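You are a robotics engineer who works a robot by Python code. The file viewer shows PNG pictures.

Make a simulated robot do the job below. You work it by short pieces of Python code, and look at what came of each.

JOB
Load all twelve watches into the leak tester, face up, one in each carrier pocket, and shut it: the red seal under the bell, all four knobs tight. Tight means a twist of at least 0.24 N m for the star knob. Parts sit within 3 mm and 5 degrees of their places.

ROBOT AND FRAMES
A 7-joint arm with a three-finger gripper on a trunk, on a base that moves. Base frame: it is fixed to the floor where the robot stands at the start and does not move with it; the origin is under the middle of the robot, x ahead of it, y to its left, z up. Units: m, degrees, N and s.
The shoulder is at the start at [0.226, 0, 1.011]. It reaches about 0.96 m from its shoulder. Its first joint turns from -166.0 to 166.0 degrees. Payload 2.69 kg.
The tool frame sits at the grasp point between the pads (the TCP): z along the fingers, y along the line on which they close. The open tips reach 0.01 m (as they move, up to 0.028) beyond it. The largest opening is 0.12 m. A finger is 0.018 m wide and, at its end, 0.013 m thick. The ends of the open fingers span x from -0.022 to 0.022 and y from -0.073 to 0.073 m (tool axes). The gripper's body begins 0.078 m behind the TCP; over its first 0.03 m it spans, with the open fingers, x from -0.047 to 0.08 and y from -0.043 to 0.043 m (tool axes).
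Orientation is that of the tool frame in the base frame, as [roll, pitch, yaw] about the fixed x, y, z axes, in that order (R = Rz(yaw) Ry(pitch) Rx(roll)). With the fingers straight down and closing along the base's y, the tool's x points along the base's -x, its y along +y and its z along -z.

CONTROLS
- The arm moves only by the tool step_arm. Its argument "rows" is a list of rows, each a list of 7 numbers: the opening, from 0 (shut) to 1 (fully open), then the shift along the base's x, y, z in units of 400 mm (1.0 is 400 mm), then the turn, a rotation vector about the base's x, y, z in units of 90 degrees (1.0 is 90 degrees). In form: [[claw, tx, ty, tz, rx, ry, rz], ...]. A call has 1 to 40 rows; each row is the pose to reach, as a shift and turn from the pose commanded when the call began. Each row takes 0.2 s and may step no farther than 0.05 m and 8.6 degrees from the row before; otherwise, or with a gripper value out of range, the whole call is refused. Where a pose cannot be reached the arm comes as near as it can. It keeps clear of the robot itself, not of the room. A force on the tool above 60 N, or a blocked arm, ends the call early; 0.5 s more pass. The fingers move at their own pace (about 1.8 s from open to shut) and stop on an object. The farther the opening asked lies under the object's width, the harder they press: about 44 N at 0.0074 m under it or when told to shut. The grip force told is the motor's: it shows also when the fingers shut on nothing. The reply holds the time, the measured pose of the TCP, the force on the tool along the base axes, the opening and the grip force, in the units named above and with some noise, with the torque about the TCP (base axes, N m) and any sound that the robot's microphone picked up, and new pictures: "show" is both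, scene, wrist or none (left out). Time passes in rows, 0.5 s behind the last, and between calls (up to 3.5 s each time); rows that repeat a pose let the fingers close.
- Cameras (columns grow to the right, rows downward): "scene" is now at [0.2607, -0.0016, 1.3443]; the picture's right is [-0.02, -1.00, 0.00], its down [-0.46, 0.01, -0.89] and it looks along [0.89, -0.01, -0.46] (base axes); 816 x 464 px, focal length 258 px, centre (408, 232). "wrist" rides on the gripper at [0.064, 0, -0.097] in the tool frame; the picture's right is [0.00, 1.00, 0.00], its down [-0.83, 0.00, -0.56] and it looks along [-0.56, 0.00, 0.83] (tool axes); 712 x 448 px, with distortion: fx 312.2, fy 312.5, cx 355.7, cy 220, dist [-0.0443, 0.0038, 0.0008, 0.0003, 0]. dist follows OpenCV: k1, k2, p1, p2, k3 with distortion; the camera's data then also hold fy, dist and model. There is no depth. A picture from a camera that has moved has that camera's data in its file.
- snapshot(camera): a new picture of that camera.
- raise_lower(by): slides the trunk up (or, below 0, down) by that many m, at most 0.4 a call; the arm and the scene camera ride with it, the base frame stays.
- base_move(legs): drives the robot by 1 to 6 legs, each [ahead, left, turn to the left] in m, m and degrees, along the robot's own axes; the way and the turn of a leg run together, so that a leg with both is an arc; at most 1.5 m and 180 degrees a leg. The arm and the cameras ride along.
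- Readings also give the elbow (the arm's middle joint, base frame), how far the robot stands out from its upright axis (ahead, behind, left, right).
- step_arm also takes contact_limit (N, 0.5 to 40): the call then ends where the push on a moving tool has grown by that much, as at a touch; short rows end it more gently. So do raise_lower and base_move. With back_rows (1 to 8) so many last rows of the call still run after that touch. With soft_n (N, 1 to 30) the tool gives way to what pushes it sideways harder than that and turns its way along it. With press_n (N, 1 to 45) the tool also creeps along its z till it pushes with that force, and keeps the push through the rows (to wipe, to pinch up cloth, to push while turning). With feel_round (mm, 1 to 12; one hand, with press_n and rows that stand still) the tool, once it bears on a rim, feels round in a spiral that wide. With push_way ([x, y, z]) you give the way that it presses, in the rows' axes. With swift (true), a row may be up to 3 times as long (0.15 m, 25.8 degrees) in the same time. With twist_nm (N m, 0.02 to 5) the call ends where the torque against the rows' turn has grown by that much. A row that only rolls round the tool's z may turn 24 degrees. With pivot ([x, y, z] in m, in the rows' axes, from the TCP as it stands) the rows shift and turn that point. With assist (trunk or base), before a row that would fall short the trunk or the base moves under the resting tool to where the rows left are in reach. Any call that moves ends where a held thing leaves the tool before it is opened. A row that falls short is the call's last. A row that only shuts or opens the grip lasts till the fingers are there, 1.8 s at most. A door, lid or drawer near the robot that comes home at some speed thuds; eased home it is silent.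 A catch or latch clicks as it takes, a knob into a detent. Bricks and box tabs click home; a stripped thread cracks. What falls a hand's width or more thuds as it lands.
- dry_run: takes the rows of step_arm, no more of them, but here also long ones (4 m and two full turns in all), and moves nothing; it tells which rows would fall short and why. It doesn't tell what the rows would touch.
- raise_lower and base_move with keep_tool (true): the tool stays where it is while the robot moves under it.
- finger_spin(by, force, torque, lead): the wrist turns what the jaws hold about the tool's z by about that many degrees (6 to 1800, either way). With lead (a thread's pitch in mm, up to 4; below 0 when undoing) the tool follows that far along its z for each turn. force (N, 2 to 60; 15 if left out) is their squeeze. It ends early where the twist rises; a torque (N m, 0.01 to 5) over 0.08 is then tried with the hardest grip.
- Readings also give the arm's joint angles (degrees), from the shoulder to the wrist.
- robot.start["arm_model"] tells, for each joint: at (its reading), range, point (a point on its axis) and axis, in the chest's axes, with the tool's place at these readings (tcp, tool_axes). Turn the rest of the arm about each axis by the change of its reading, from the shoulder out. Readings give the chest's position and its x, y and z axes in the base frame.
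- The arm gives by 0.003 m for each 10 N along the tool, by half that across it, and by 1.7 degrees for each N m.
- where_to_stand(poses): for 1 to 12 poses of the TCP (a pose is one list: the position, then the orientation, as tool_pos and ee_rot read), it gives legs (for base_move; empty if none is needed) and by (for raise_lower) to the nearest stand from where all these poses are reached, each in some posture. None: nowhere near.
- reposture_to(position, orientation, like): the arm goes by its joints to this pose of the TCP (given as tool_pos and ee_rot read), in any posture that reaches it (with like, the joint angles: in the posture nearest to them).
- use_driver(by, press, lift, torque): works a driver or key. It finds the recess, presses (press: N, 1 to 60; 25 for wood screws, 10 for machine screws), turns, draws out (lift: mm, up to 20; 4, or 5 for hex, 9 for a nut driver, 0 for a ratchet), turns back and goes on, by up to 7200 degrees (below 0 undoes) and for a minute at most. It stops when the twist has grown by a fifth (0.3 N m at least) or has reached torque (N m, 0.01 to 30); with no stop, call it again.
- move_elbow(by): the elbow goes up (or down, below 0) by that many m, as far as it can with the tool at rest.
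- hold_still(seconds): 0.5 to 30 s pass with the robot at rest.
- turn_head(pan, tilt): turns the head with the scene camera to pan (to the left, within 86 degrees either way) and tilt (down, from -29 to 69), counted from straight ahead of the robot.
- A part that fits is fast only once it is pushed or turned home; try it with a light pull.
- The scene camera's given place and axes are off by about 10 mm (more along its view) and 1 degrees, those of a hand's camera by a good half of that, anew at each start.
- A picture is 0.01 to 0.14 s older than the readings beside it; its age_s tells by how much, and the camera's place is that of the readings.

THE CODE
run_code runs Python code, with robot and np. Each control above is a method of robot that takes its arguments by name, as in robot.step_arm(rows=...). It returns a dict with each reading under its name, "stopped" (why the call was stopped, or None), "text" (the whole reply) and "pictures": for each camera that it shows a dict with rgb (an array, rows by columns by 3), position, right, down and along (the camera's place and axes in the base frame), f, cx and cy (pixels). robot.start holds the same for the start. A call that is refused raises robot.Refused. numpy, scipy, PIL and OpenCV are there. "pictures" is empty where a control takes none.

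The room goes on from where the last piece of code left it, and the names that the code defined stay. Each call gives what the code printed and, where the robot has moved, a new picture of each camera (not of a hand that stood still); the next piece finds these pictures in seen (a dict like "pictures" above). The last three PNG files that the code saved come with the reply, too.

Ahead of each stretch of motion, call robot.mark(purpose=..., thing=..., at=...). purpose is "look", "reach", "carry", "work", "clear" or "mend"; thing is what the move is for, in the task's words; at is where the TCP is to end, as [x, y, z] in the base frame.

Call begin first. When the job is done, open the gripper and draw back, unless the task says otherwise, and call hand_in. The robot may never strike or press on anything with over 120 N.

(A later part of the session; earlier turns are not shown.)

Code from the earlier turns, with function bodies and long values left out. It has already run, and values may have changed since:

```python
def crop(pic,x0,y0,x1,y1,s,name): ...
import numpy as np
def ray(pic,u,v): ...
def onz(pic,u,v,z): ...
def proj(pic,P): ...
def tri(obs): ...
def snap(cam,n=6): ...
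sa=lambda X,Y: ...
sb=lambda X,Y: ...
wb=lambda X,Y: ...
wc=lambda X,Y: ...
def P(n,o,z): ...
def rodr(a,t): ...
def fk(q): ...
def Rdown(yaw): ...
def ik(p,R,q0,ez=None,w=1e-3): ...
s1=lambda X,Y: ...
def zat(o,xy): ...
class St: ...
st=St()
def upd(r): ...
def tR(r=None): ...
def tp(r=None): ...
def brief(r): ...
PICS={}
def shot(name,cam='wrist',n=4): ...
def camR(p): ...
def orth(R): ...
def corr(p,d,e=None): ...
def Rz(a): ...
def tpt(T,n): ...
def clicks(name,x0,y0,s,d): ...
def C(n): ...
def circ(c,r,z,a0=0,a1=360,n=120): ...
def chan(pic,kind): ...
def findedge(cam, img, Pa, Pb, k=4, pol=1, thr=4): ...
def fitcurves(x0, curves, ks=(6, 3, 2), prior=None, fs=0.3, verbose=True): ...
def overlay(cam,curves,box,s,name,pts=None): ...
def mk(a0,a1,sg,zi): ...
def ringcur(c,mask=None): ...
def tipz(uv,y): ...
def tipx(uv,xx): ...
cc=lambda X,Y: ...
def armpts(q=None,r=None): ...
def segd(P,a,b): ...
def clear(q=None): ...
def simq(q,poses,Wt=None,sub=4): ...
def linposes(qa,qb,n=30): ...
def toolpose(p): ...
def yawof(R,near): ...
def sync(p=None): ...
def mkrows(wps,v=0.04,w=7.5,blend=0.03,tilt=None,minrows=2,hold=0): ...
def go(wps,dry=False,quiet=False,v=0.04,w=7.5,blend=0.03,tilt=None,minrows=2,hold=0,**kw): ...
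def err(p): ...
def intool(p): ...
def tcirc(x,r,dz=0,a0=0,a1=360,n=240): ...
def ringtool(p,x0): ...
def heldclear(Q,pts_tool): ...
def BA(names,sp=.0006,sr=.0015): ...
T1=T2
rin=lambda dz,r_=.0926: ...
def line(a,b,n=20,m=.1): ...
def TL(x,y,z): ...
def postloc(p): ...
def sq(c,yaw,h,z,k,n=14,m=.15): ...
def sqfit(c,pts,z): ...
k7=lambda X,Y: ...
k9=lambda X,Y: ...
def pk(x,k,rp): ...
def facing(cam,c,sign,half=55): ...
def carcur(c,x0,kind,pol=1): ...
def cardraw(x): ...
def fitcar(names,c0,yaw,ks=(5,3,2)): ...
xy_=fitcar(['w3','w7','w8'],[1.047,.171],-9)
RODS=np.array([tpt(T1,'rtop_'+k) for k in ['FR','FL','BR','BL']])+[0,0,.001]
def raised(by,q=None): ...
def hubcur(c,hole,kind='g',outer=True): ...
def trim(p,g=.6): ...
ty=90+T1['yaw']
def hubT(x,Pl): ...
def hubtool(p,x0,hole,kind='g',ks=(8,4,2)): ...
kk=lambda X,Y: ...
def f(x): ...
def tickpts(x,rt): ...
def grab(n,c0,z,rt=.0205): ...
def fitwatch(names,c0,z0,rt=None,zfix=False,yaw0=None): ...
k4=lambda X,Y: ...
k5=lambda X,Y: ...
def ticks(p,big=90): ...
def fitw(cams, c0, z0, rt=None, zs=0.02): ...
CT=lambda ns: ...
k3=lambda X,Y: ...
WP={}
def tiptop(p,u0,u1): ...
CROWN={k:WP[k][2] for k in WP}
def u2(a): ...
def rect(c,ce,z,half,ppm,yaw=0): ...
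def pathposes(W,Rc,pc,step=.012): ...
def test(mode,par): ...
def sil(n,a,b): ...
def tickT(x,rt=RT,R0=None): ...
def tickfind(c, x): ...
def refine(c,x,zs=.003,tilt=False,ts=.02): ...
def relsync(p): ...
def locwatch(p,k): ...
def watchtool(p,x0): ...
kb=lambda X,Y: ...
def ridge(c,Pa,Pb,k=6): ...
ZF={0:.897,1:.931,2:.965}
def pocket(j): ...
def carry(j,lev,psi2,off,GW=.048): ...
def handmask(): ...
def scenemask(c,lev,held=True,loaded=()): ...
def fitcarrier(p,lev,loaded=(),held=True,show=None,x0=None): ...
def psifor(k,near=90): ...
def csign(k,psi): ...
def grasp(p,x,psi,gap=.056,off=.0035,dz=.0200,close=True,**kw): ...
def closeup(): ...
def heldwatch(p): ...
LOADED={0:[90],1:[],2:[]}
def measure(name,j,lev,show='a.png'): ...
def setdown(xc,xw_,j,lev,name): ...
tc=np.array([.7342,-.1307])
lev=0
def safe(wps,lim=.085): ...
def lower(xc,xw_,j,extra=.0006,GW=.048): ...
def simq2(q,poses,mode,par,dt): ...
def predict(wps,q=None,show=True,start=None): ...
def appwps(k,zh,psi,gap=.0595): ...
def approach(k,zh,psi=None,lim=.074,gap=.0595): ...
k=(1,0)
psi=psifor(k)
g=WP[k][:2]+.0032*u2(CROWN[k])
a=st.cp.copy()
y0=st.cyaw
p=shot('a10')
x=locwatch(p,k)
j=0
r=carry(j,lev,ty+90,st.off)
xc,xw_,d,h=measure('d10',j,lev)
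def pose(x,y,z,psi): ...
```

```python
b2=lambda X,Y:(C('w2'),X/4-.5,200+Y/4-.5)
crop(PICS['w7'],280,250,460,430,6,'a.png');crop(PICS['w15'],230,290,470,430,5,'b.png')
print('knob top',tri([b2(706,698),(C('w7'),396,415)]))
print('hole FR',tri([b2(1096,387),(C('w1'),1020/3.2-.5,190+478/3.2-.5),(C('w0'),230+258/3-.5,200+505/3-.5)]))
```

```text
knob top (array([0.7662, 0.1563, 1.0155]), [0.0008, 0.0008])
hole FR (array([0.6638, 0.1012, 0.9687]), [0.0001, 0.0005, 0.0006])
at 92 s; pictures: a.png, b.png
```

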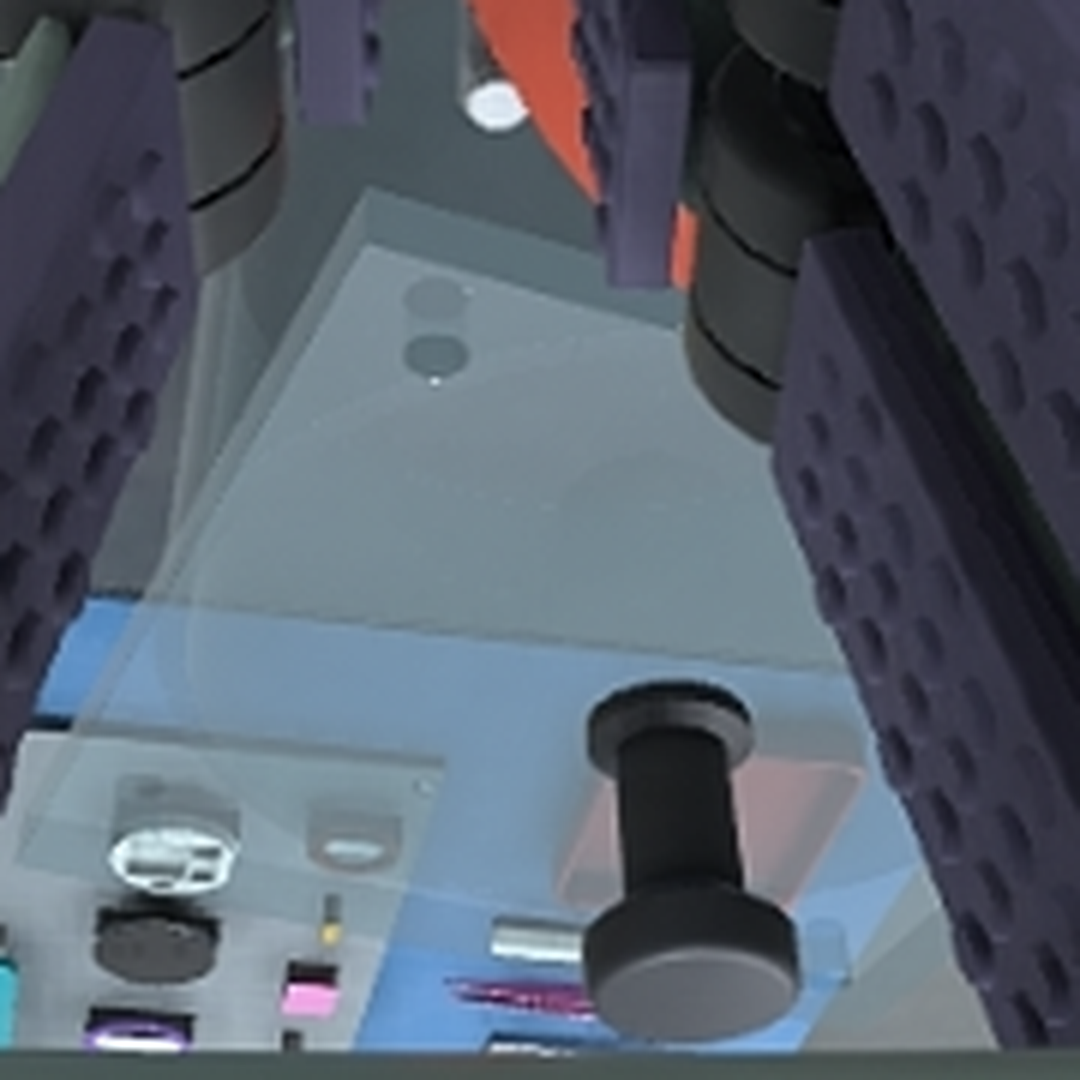

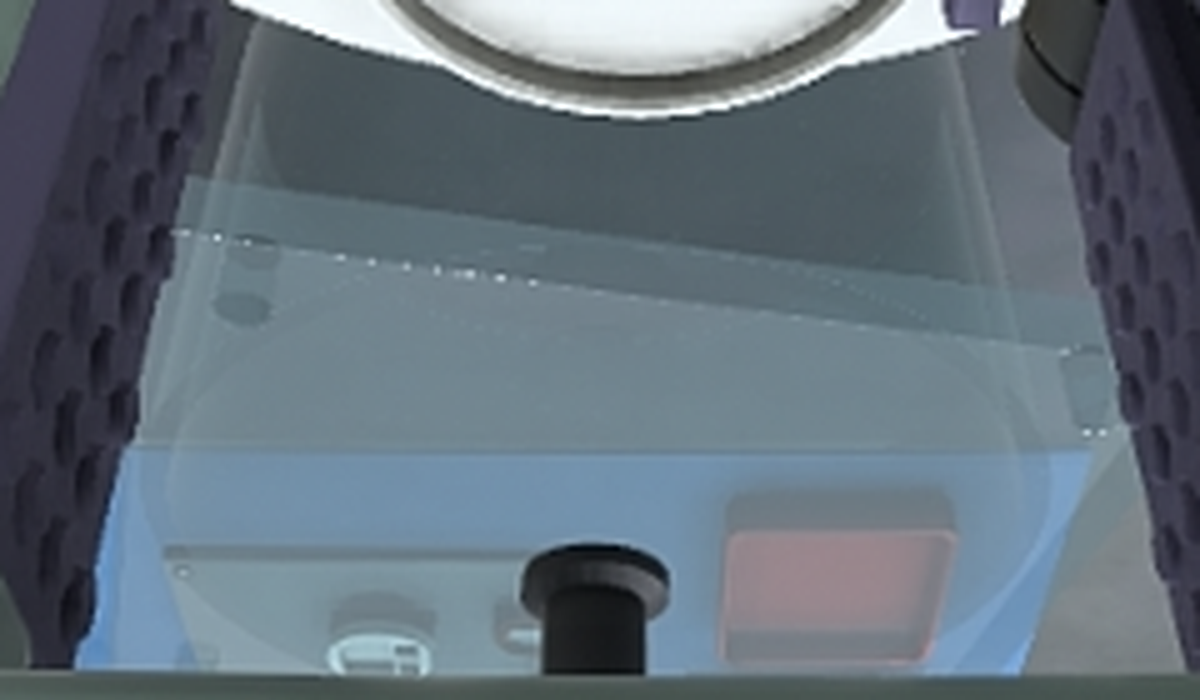

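```python
OB=np.r_[RODS,[[.766,.156,1.024]]]
def clear(q=None,shift=np.zeros(3)):
    pts,_=armpts(q);pts=pts+shift;u_=pts[1]+(pts[2]-pts[1])/0.108*0.36
    return np.round([min(segd(Pq,pts[1],u_) for Pq in OB),min(segd(Pq,u_,pts[5]) for Pq in OB)],3)
yy=xy_[2]+90;a=st.cp.copy()
robot.mark(purpose='reach',thing='yellow carrier',at=[1.048,.172,.888])
r=go([[a[0],a[1],1.05,st.cyaw,.0595],[.83,-.14,1.07,160,.0595],[.95,-.19,1.07,yy,.0595]],blend=.025)
print(np.min([clear(shift=np.array([-.03,.37,0])*t) for t in np.linspace(0,1,20)],0))
```

```text
t 96.5 pos [0.9492, -0.1907, 1.069] rot [179.6, -0.2, -101.3] yaw 78.7 F [-0.8, 0.5, -0.4] T [0.01, 0.04, -0.01] gap 0.0595 gf 0.0 
  q [-67.7, 109.9, 70.0, 85.6, 70.1, 110.5, 76.0] elbow [0.636, -0.0771, 1.168] stopped None
  extra {"joints allow a turn about the tool's z of": [90.0, -90.0]}
[0.121 0.14 ]
at 96 s; pictures: scene, wrist
```

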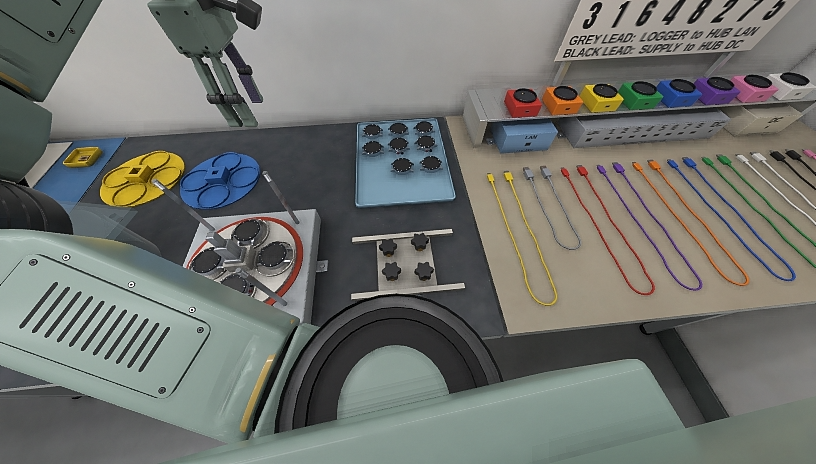

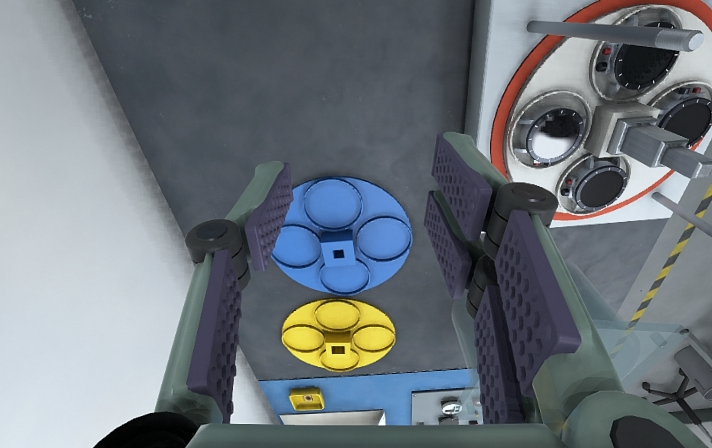

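```python
shot('w20')
r=upd(robot.base_move(legs=[[-0.03,0.37,0]]));brief(r);print(r['robot x, y, heading'],r['chest position'])
p=shot('w21');shot('s21','scene');sync(p);print(st.cp,st.cyaw,clear())
yc=fitcar(['w21'],[1.048,.172],-11.2);print(yc)
predict([[*yc[:2],.95,yc[2]+90],[*yc[:2],.888,yc[2]+90],[*yc[:2],.95,yc[2]+90],[.95,0,1.085,82],[*tc,1.085,ty],[*tc,.966,ty]])
```

```text
t 100.0 pos [0.9192, 0.1897, 1.0686] rot [179.7, -0.2, -100.9] yaw 79.1 F [-0.4, -0.5, -0.5] T [0.0, 0.02, 0.0] gap 0.0595 gf 0.1 
  q [-67.8, 109.9, 70.0, 85.6, 70.1, 110.5, 76.0] elbow [0.6035, 0.3003, 1.1695] stopped None
[0.2222, 0.0018, 0.3] [0.3455, 0.0019, 1.0339]
[0.9182 0.1905 1.0683] 79.13947545076462 [0.215 0.227]
[  1.0478   0.1721 -11.2118   0.0904   0.8534   0.0558   0.0326   0.0342   0.8577   0.0188   0.8754]
[ 1.048  0.172  0.95  78.788] [-49. 101.  82.  65.  83. 102.  83.] clear [0.16  0.134]
[ 1.048  0.172  0.888 78.788] [-51.  96.  85.  69.  86.  97.  82.] clear [0.157 0.113]
[ 1.048  0.172  0.95  78.788] [-49. 103.  84.  65.  81. 100.  84.] clear [0.158 0.118]
[ 0.95   0.     1.085 82.   ] [-47. 115.  73.  85.  65. 108.  53.] clear [0.168 0.141]
[ 0.734 -0.131  1.085 84.639] [-45. 115.  54. 119.  50. 105.   8.] clear [0.191 0.198]
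[ 0.734 -0.131  0.966 84.639] [-46. 106.  66. 132.  62.  96.   5.] clear [0.161 0.144]
at 100 s; pictures: scene, wrist
```

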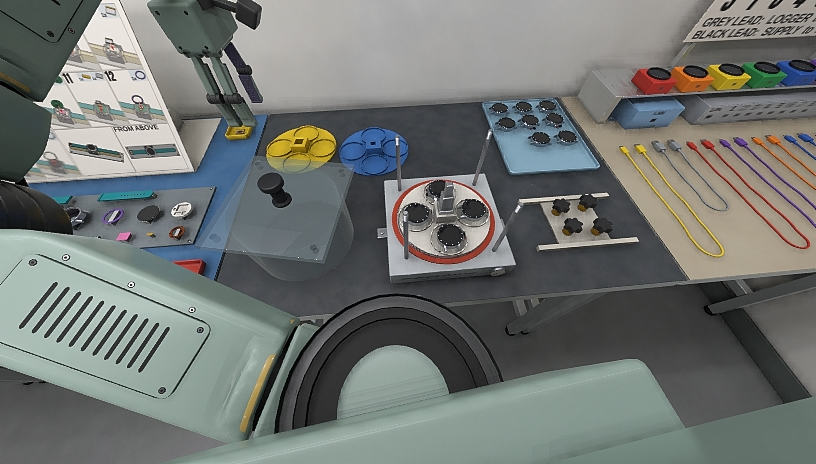

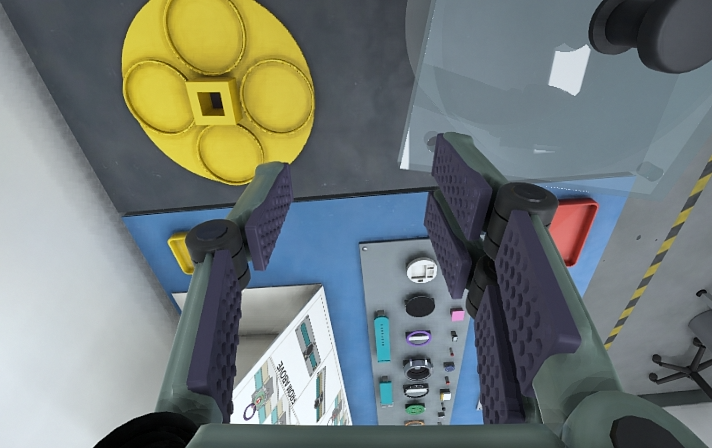

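```python
g=yc[:2];yy=yc[2]+90
r=go([[*g,.96,yy,.053],[*g,.8885,yy,.053]],v=.035,blend=.03);print(clear())
p=shot('w22');err(p)
c,xh=hubtool(p,[0,0,.0135,0,0,0,.0103],.0103,kind='yel')
```

```text
t 102.2 pos [1.0473, 0.1715, 0.8887] rot [179.9, 0.0, -101.3] yaw 78.7 F [0.2, 0.5, -0.4] T [0.0, -0.02, 0.0] gap 0.0527 gf 0.0 
  q [-50.8, 97.2, 86.1, 69.7, 84.5, 96.3, 81.9] elbow [0.6999, 0.2571, 1.0833] stopped None
  extra {"joints allow a turn about the tool's z of": [90.0, -250.0]}
[0.16  0.115]
cam-derived minus commanded: mm [-0.4  0.1 -0.3] deg [ 0.06  0.09 -0.11]
n [14, 14, 14, 14, 14, 9, 10, 0, 6, 15, 23] med res 0.08
hub in tool [ 0.9633 -1.1232 13.759 ] [ 0.0886  0.0803 -0.104 ] 20.79820610505759
at 102 s; pictures: scene, wrist
```

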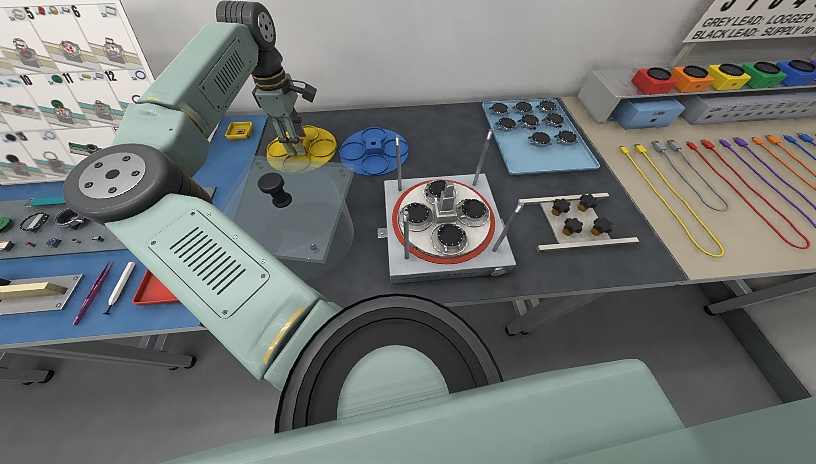

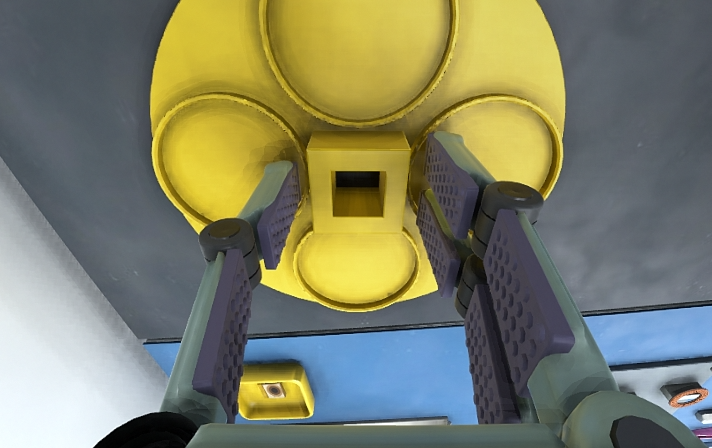

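```python
t,R=toolpose(p);a=st.cp+R@[.0005,-.001,0]
r=go([[*a,yy,0.0]],minrows=1,hold=1,quiet=True);print(r['finger_gap'],r['grasp_force'])
assert 0.036<r['finger_gap']<0.04
robot.mark(purpose='carry',thing='yellow carrier',at=[*tc,0.967])
r=go([[a[0],a[1],.95,yy,0],[1.0,.1,1.07,80,0],[.9,0,1.085,82,0],[*tc,1.085,ty,0],[*tc,1.04,ty,0]],v=0.035)
p=shot('w23');err(p);print(clear())
c,xh=hubtool(p,xh[:7],.0104,kind='yel');t,R=toolpose(p);print('hole bottom',R@hubT(xh,np.array([[0,0,.025]]))[0]+t)
```

```text
0.038 42.6
t 107.4 pos [0.7342, -0.1296, 1.0401] rot [180.0, -0.1, -95.1] yaw 84.9 F [-0.5, -0.3, -1.3] T [0.04, -0.04, -0.01] gap 0.038 gf 42.6 
  q [-47.6, 114.3, 59.2, 124.4, 52.4, 98.7, 8.6] elbow [0.6832, 0.2201, 1.2002] stopped None
  extra {"joints allow a turn about the tool's z of": [170.0, -180.0]}
cam-derived minus commanded: mm [0.7 1.8 0.3] deg [0.08 0.05 0.36]
[0.194 0.197]
n [14, 14, 14, 14, 14, 10, 10, 5, 24, 8, 15] med res 0.14
hub in tool [-0.453  -0.0572 14.4159] [0.1075 0.197  0.524 ] 20.84151322937757
hole bottom [ 0.735  -0.1285  1.0009]
at 107 s; pictures: scene, wrist
```

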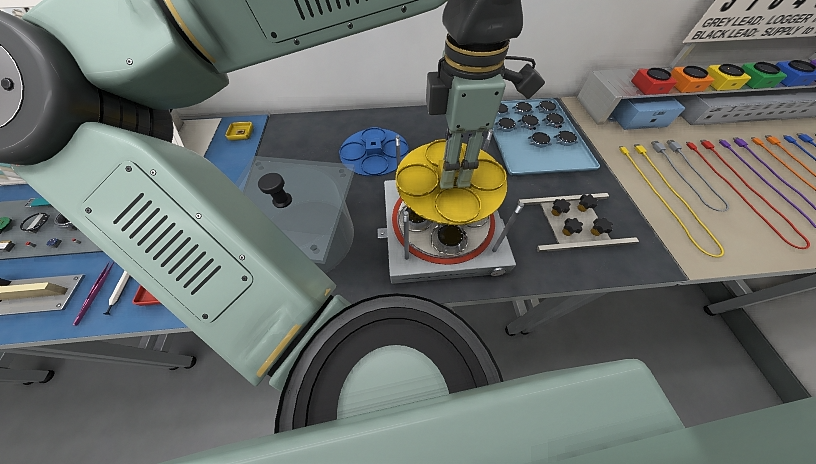

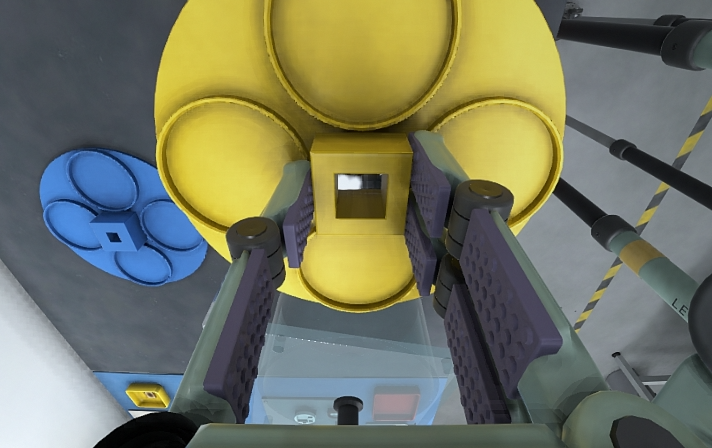

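```python
relsync(p)
tgt=tc-(Rdown(ty)@hubT(xh,np.array([[0,0,.025]]))[0])[:2]
r=go([[*tgt,1.032,ty,0],[*tgt,1.0045,ty,0]],v=0.012,blend=.004,hold=1)
p=shot('w24');err(p);c,xh=hubtool(p,xh[:7],.0104,kind='yel')
c=C(p);t,R=toolpose(p)
overlay(c,[np.concatenate([sq(tc,T1['yaw'],.0057,T1['zp']+.001,k,m=0) for k in range(4)]),np.concatenate([hubT(xh,sq([0,0],0,xh[6],0,k))@R.T+t for k in range(4)])],(320,155,400,235),14,'a.png')
```

```text
t 108.7 pos [0.733, -0.1331, 1.0048] rot [-180.0, -0.1, -95.7] yaw 84.3 F [0.7, 0.3, -2.2] T [0.01, -0.04, -0.02] gap 0.038 gf 42.5 
  q [-47.3, 112.4, 63.0, 128.2, 55.8, 95.4, 7.7] elbow [0.6906, 0.2214, 1.1842] stopped None
  extra {"joints allow a turn about the tool's z of": [170.0, -180.0]}
cam-derived minus commanded: mm [ 0.1 -2.5 -0.3] deg [-0.01  0.03 -0.22]
n [14, 14, 14, 14, 14, 10, 10, 6, 24, 9, 16] med res 0.13
hub in tool [-0.4531 -0.0925 14.442 ] [0.0863 0.1619 0.0451] 20.782217748478352
at 109 s; pictures: scene, wrist, a.png
```

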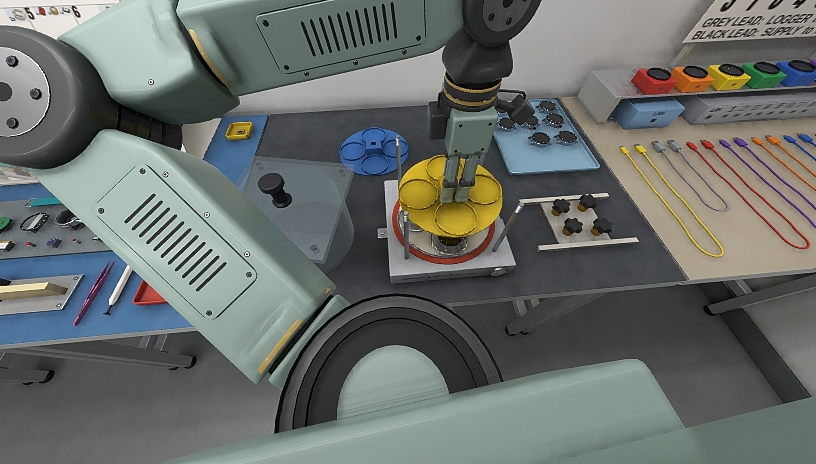

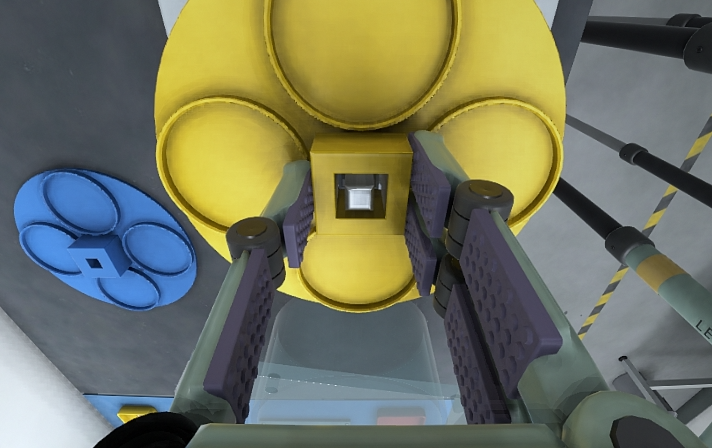

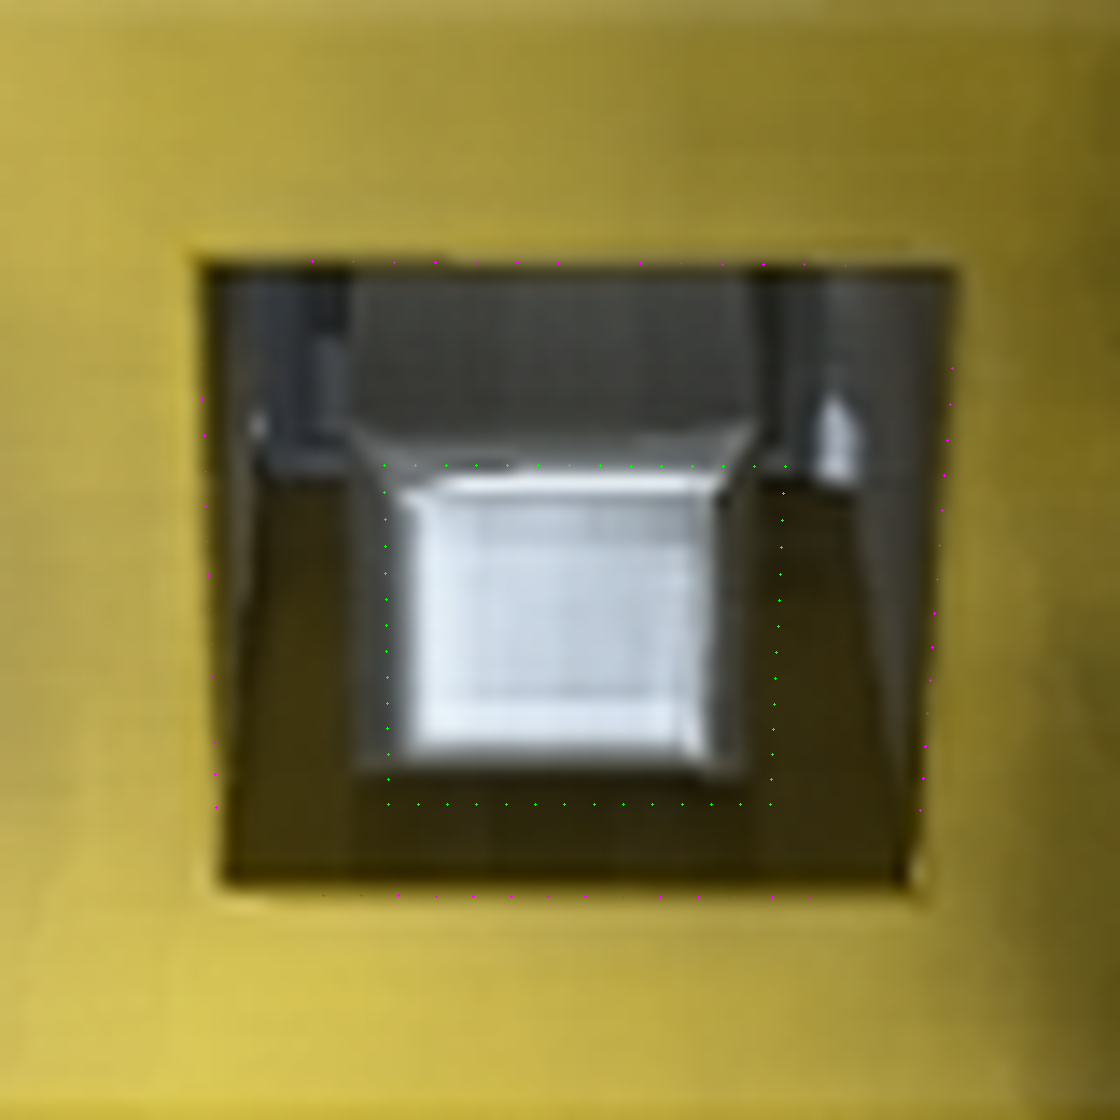

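```python
kk=lambda X,Y:(320+X/14-.5,155+Y/14-.5)
hb=R@hubT(xh,np.array([[0,0,.025]]))[0]+t
for z in(.987,.988,.989):
    ce,an,hh=sqfit(c,[kk(352,430),kk(757,430),kk(357,772),kk(745,775)],z);print(z,ce,an,hh,(ce-hb[:2])*1000)
ce,an,hh=sqfit(c,[kk(352,430),kk(757,430),kk(357,772),kk(745,775)],.988)
relsync(p)
tgt=ce-(Rdown(ty)@hubT(xh,np.array([[0,0,.025]]))[0])[:2];print(tgt,st.cp,hb)
r=go([[*tgt,1.003,ty,0],[*tgt,.9665,ty,0]],v=0.005,blend=.001,contact_limit=8)
p=shot('w25');t,R=toolpose(p);print(t,'hole bottom',R@hubT(xh,np.array([[0,0,.025]]))[0]+t)
```

```text
0.987 [ 0.735  -0.1312] -5.39210171511601 0.005805569556026651 [0.6814 1.9892]
0.988 [ 0.735  -0.1317] -5.392101715116044 0.005753508434182358 [0.6442 1.4164]
0.989 [ 0.7349 -0.1323] -5.392101715115948 0.00570144731233808 [0.607  0.8435]
[ 0.7348 -0.1321] [ 0.7342 -0.1335  1.0042] [ 0.7343 -0.1332  0.9647]
t 110.9 pos [0.7334, -0.1321, 0.9686] rot [-180.0, 0.0, -95.6] yaw 84.4 F [-0.2, 0.9, 2.5] T [0.08, 0.06, -0.01] gap 0.038 gf 43.0 
  q [-47.4, 110.3, 67.6, 131.5, 60.1, 92.2, 6.8] elbow [0.6953, 0.228, 1.172] stopped None
  extra {"joints allow a turn about the tool's z of": [170.0, -180.0]}
[ 0.7332 -0.1313  0.9682] hole bottom [ 0.7333 -0.1309  0.9287]
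at 111 s; pictures: scene, wrist
```

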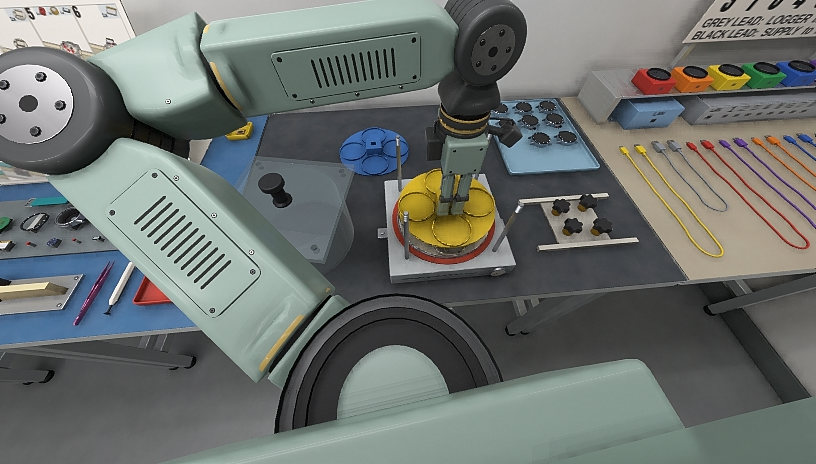

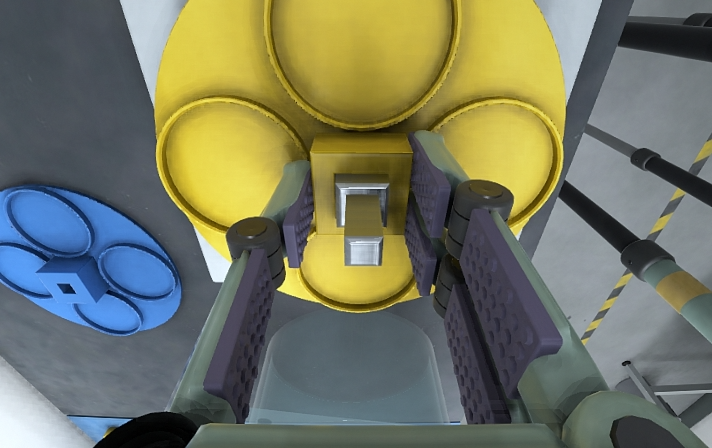

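```python
ZF[1]=.9318;ZF[2]=.9658
a=st.cp.copy()
robot.mark(purpose='clear',thing='yellow carrier',at=[a[0],a[1],1.05])
r=go([[*a,ty,.05]],minrows=1,quiet=True)
k=(1,1);psi=psifor(k);g=WP[k][:2]+.0032*u2(CROWN[k])
robot.mark(purpose='reach',thing='watch',at=[*g,.886])
r=go([[a[0],a[1],1.05,ty,.05],[.77,-.11,1.072,ty,.055],[.93,-.03,1.072,psi,.0595]],blend=.025)
print(np.min([clear(shift=np.array([.022,-.44,0])*t) for t in np.linspace(0,1,30)],0))
p=shot('w26')
```

```text
t 114.4 pos [0.9289, -0.0293, 1.0742] rot [-180.0, -0.3, -102.9] yaw 77.1 F [-0.3, -0.1, 0.0] T [-0.01, -0.02, 0.01] gap 0.0589 gf 0.2 
  q [-46.0, 111.4, 69.0, 90.8, 66.7, 109.0, 50.0] elbow [0.6975, 0.2163, 1.179] stopped None
  extra {"joints allow a turn about the tool's z of": [120.0, -220.0]}
[0.095 0.143]
at 114 s; pictures: scene, wrist
```

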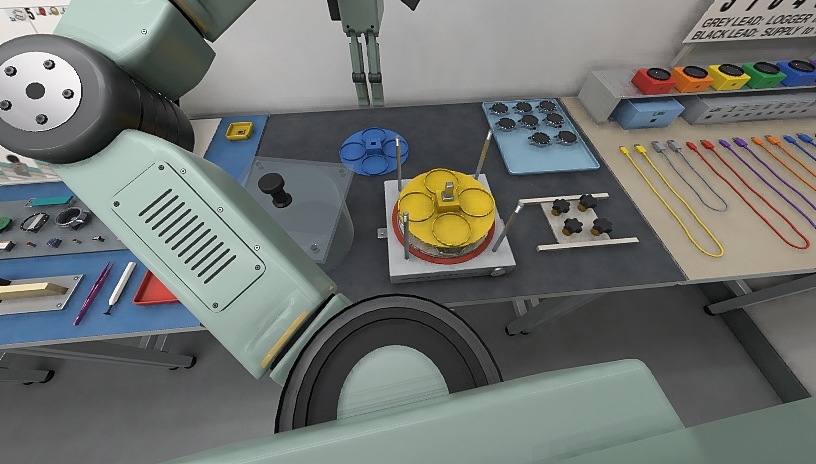

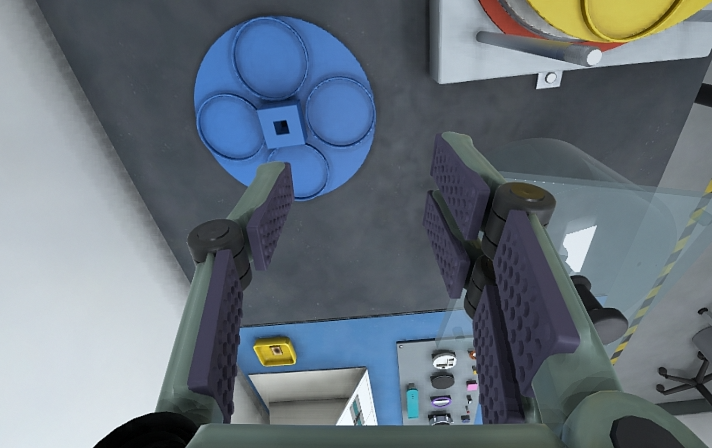

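```python
r=upd(robot.base_move(legs=[[0.016,-0.445,0]]));brief(r);print(r['robot x, y, heading'],r['chest position'])
p=shot('w27');shot('s27','scene');sync(p);print(st.cp,st.cyaw,clear())
Rc=np.array(st.r['chest axes']).T;pc=np.array(st.r['chest position'])
for kk_ in [(1,1),(1,2),(2,0),(2,1),(3,0),(3,1),(2,2),(3,2)]:
    try: x=locwatch(p,kk_)
    except Exception as e: print(kk_,'not seen well')
predict([[*g,.9,psi],[*g,.886,psi]])
```

```text
t 118.5 pos [0.9462, -0.4768, 1.0736] rot [-180.0, -0.2, -102.9] yaw 77.1 F [0.0, -0.2, -1.7] T [0.0, -0.03, 0.0] gap 0.0589 gf 0.0 
  q [-46.0, 111.4, 69.0, 91.1, 66.8, 108.9, 50.3] elbow [0.7157, -0.2319, 1.1786] stopped None
[0.238, -0.4498, 0.4] [0.3638, -0.4467, 1.0347]
[ 0.9449 -0.4769  1.0732] 77.0413421879731 [0.121 0.147]
watch (1, 1) [  0.9517  -0.4577 -13.1026   0.8647] 12 0.09
watch (1, 2) [ 0.9442 -0.5301 -9.4423  0.8642] 9 0.09
watch (2, 0) [ 1.0307 -0.3927 -6.8597  0.8646] 7 0.11
watch (2, 1) [  1.0314  -0.4621 177.0427   0.8637] 12 0.11
watch (3, 0) [ 1.103  -0.3994 -9.9263  0.8632] 6 0.12
(3, 0) not seen well
watch (3, 1) [ 1.095  -0.4723 -7.1936  0.864 ] 12 0.06
watch (2, 2) [  1.0254  -0.5354 182.9722   0.8635] 12 0.07
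watch (3, 2) [ 1.0871 -0.545  -0.9711  0.8646] 12 0.05
[ 0.956 -0.459  0.9   76.98 ] [-50.  97.  81. 103.  81.  97.  49.] clear [0.048 0.078]
[ 0.956 -0.459  0.886 76.98 ] [-50.  96.  82. 104.  82.  96.  49.] clear [0.042 0.074]
at 119 s; pictures: scene, wrist
```

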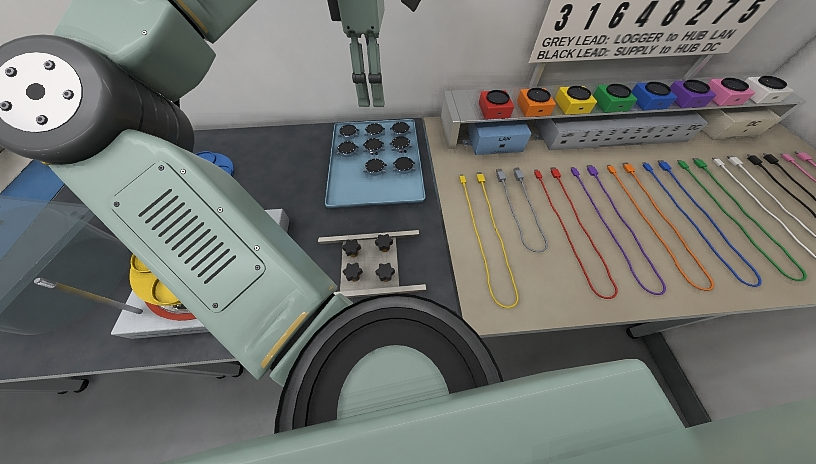

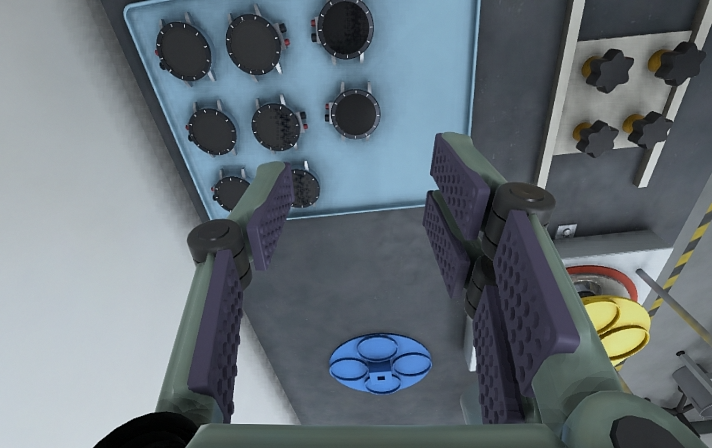

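```python
CROWN[(3,2)]=-0.97;WP[(3,2)][2]=-.97
def lift_elbow(by=.06):
    r=upd(robot.move_elbow(by=by));print('elbow',r['elbow'],'q',r['joint angles'],'clear',clear())
r=go([[*g,.965,psi,.0595]],v=.035);print(clear())
lift_elbow(.06)
p=shot('a11');x=locwatch(p,k);relsync(p)
predict([[*g,.886,psi]])
```

```text
t 119.9 pos [0.9581, -0.4585, 0.9635] rot [-180.0, -0.2, -103.0] yaw 77.0 F [0.4, 0.2, 0.0] T [-0.01, 0.02, 0.0] gap 0.0589 gf 0.0 
  q [-49.6, 102.7, 76.4, 99.3, 74.9, 100.8, 50.8] elbow [0.7149, -0.1999, 1.1217] stopped None
  extra {"joints allow a turn about the tool's z of": [120.0, -230.0]}
[0.075 0.101]
elbow [0.6949, -0.2097, 1.1841] q [-51.4, 113.7, 85.5, 99.3, 65.8, 90.4, 54.5] clear [0.128 0.155]
watch (1, 1) [  0.9511  -0.4567 -13.1544   0.8651] 11 0.06
[ 0.956 -0.459  0.886 76.98 ] [-51. 107.  91. 104.  73.  85.  52.] clear [0.098 0.123]
at 121 s; pictures: scene, wrist
```

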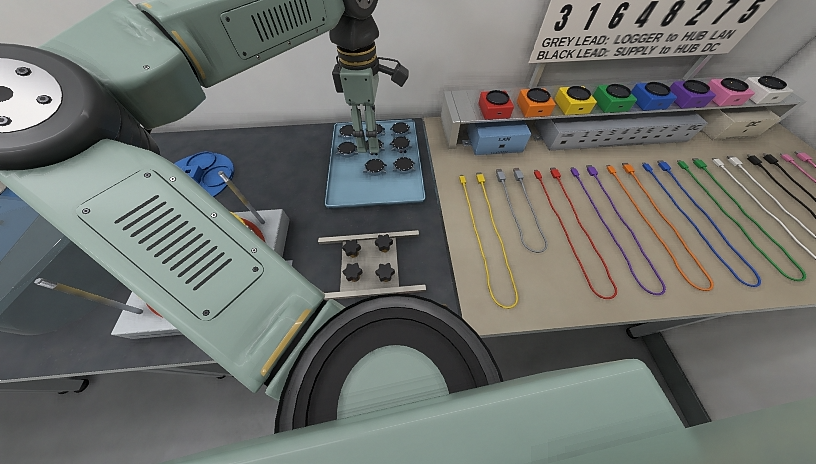

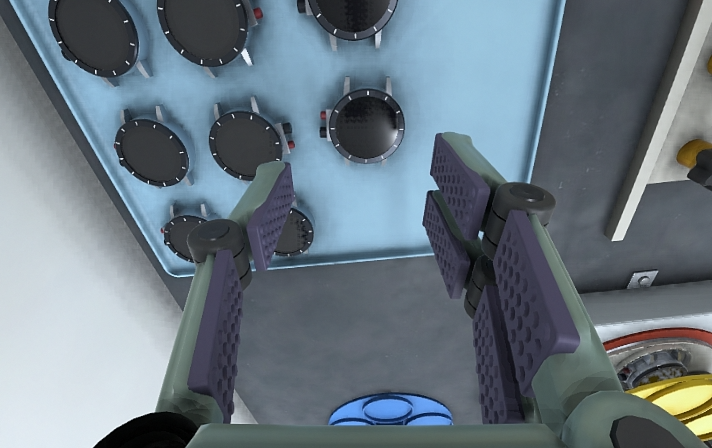

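```python
def lowhover(x,psi,k,name,off=.0033,gap=.0595):
    g=x[:2]+off*u2(x[2]);zg=x[3]+.0197
    r=go([[*g,zg+.0135,psi,gap]],v=.03,quiet=True);print('q',r['joint angles'],'clear',clear())
    p=shot(name);return p,locwatch(p,k)
psi=x[2]+90
p,x=lowhover(x,psi,k,'b11')
off=grasp(p,x,x[2]+90,gap=.0595,off=.0033,dz=.0197);print(clear())
j=90;lev=1
r=carry(j,lev,ty,st.off)
xc,xw_,d,h=measure('d11',j,lev)
```

```text
q [-51.4, 106.7, 88.6, 103.6, 73.3, 87.5, 51.4] clear [0.092 0.117]
watch (1, 1) [  0.9516  -0.4572 -13.0837   0.8662] 10 0.05
t 123.5 pos [0.9543, -0.4605, 0.8862] rot [180.0, -0.2, -103.4] yaw 76.6 F [-0.1, 0.0, 0.3] T [0.02, 0.0, -0.02] gap 0.0589 gf 0.0 
  q [-51.3, 105.9, 89.5, 104.0, 74.3, 86.7, 51.6] elbow [0.7066, -0.1952, 1.1366] stopped None
  extra {"joints allow a turn about the tool's z of": [120.0, -230.0]}
in tool [-0.6  3.1 20.4] 10 0.05
gap 0.0527 grip 20.4
held [-0.5  3.6 20.4] yaw off 0.2 11 0.07
[0.088 0.114]
predicted clearance 0.091 end q [-109.  110.   79.  104.   68.   95.   97.]
t 128.4 pos [0.7453, -0.0768, 0.9767] rot [-179.8, 0.0, -95.7] yaw 84.3 F [-1.0, -0.5, -0.7] T [0.02, 0.05, -0.01] gap 0.0527 gf 20.8 
  q [-107.4, 105.3, 75.0, 104.6, 71.2, 99.9, 95.2] elbow [0.3916, -0.1094, 1.1395] stopped None
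  extra {"joints allow a turn about the tool's z of": [80.0, -50.0]}
n [24, 22, 27, 17, 0, 0, 3, 0, 26, 28, 0, 0, 0, 0] med res 0.25
held [-0.5  3.6 20.2] yaw -5.4 tilt [-0.1 -0.3] 12 0.06
d11 carrier [ 0.7332 -0.1308 -5.394   0.9312] offset mm [-1.1  1.7] height mm 11.0
at 128 s; pictures: scene, wrist, a.png
```

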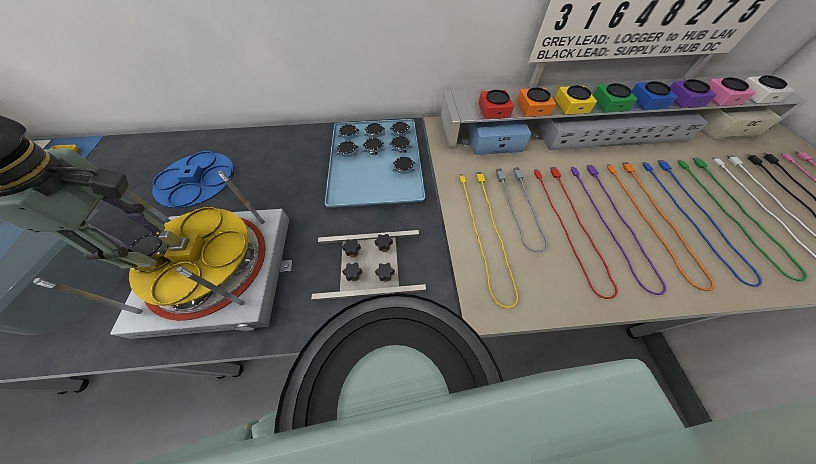

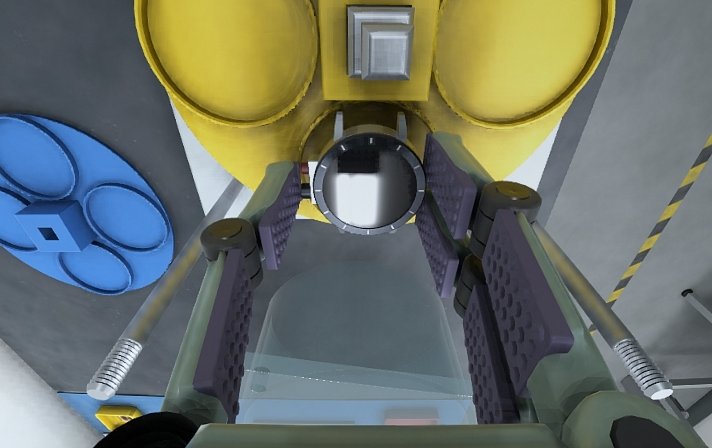

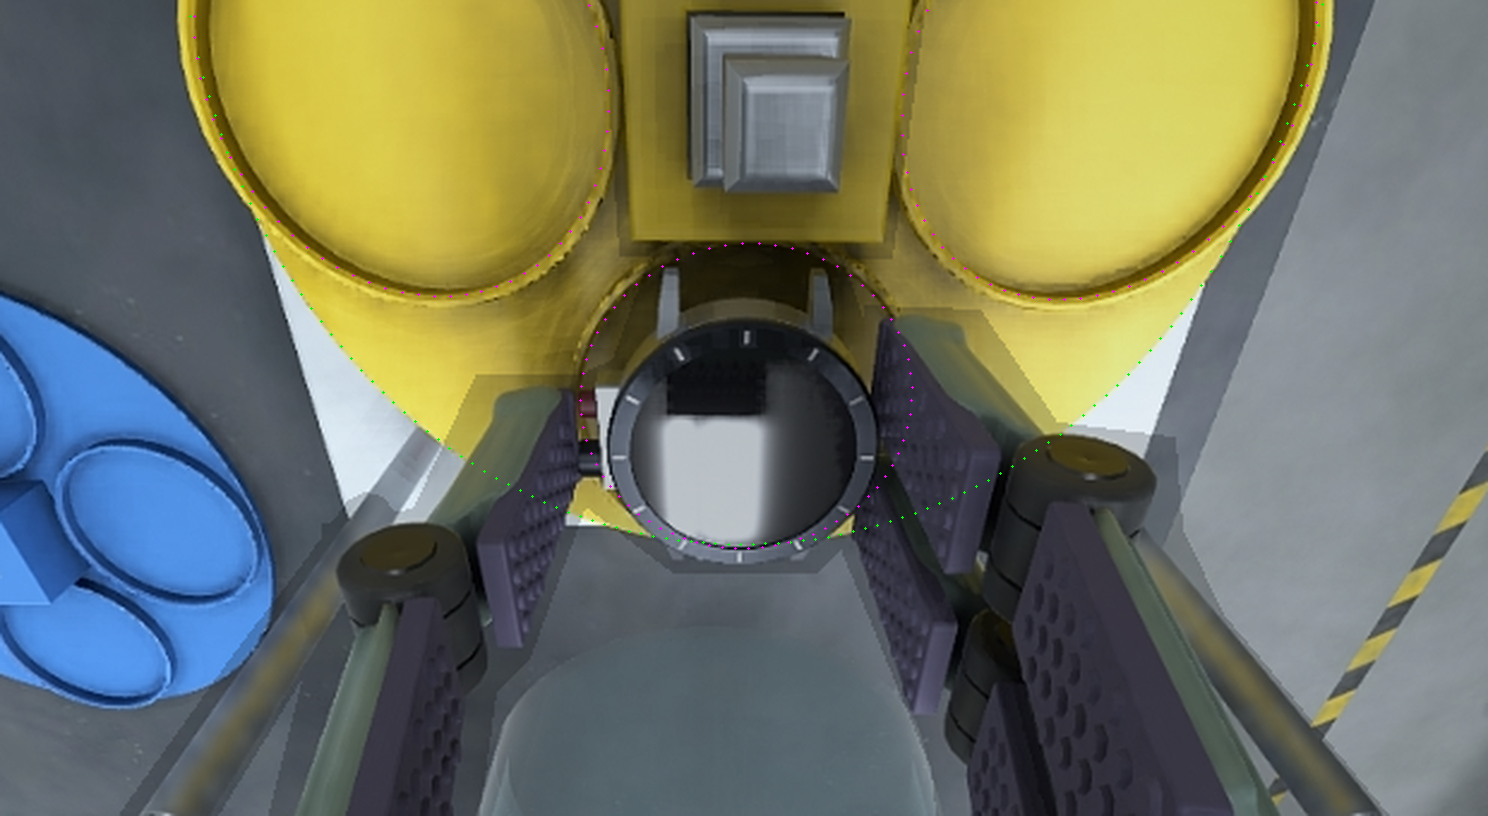

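```python
def setdown(xc,xw_,j,lev,name,extra=.0003):
    r=lower(xc,xw_,j,extra=extra)
    xc,xw_,d,h=measure('e'+name,j,lev,None)
    assert h<.002 and np.abs(xw_[4:]).max()<np.radians(2.5) and r['mean force'][2]<5,'not seated'
    robot.mark(purpose='clear',thing='watch',at=[st.cp[0],st.cp[1],1.07])
    r=go([[*st.cp,st.cyaw,.0595]],minrows=1,quiet=True)
    xc,xw_,d,h=measure('f'+name,j,lev)
    LOADED[lev].append(j)
    assert h<.0015 and np.linalg.norm(d)<.002 and np.abs(xw_[4:]).max()<np.radians(2.5),'not flat'
    print('seated',LOADED)
setdown(xc,xw_,j,lev,'11')
```

```text
t 130.0 pos [0.7423, -0.0753, 0.9648] rot [-179.8, 0.0, -95.7] yaw 84.3 F [-0.2, 0.3, 0.4] T [0.0, 0.0, -0.01] gap 0.0527 gf 20.7 
  q [-107.9, 105.0, 76.3, 105.4, 71.7, 98.6, 95.4] elbow [0.3862, -0.1067, 1.1348] stopped None
  extra {'mean force': [-0.24, 0.11, -0.25], "joints allow a turn about the tool's z of": [80.0, -60.0]}
n [25, 22, 25, 0, 15, 13, 0, 6, 0, 23, 27, 0, 0, 0, 0, 0] med res 0.21
held [-0.5  3.6 20.2] yaw -5.5 tilt [ 0.1 -0.4] 12 0.07
e11 carrier [ 0.7333 -0.1303 -5.4116  0.9318] offset mm [0.3 0.1] height mm 0.4
n [25, 22, 25, 0, 15, 14, 0, 5, 0, 22, 27, 1, 0, 0, 0] med res 0.19
held [-0.6  3.6 19.4] yaw -5.5 tilt [-0.2 -0.4] 12 0.09
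f11 carrier [ 0.7336 -0.1308 -5.344   0.9316] offset mm [0.2 0.1] height mm 0.2
seated {0: [90, -90, 180, 0], 1: [90], 2: []}
at 131 s; pictures: scene, wrist, a.png
```

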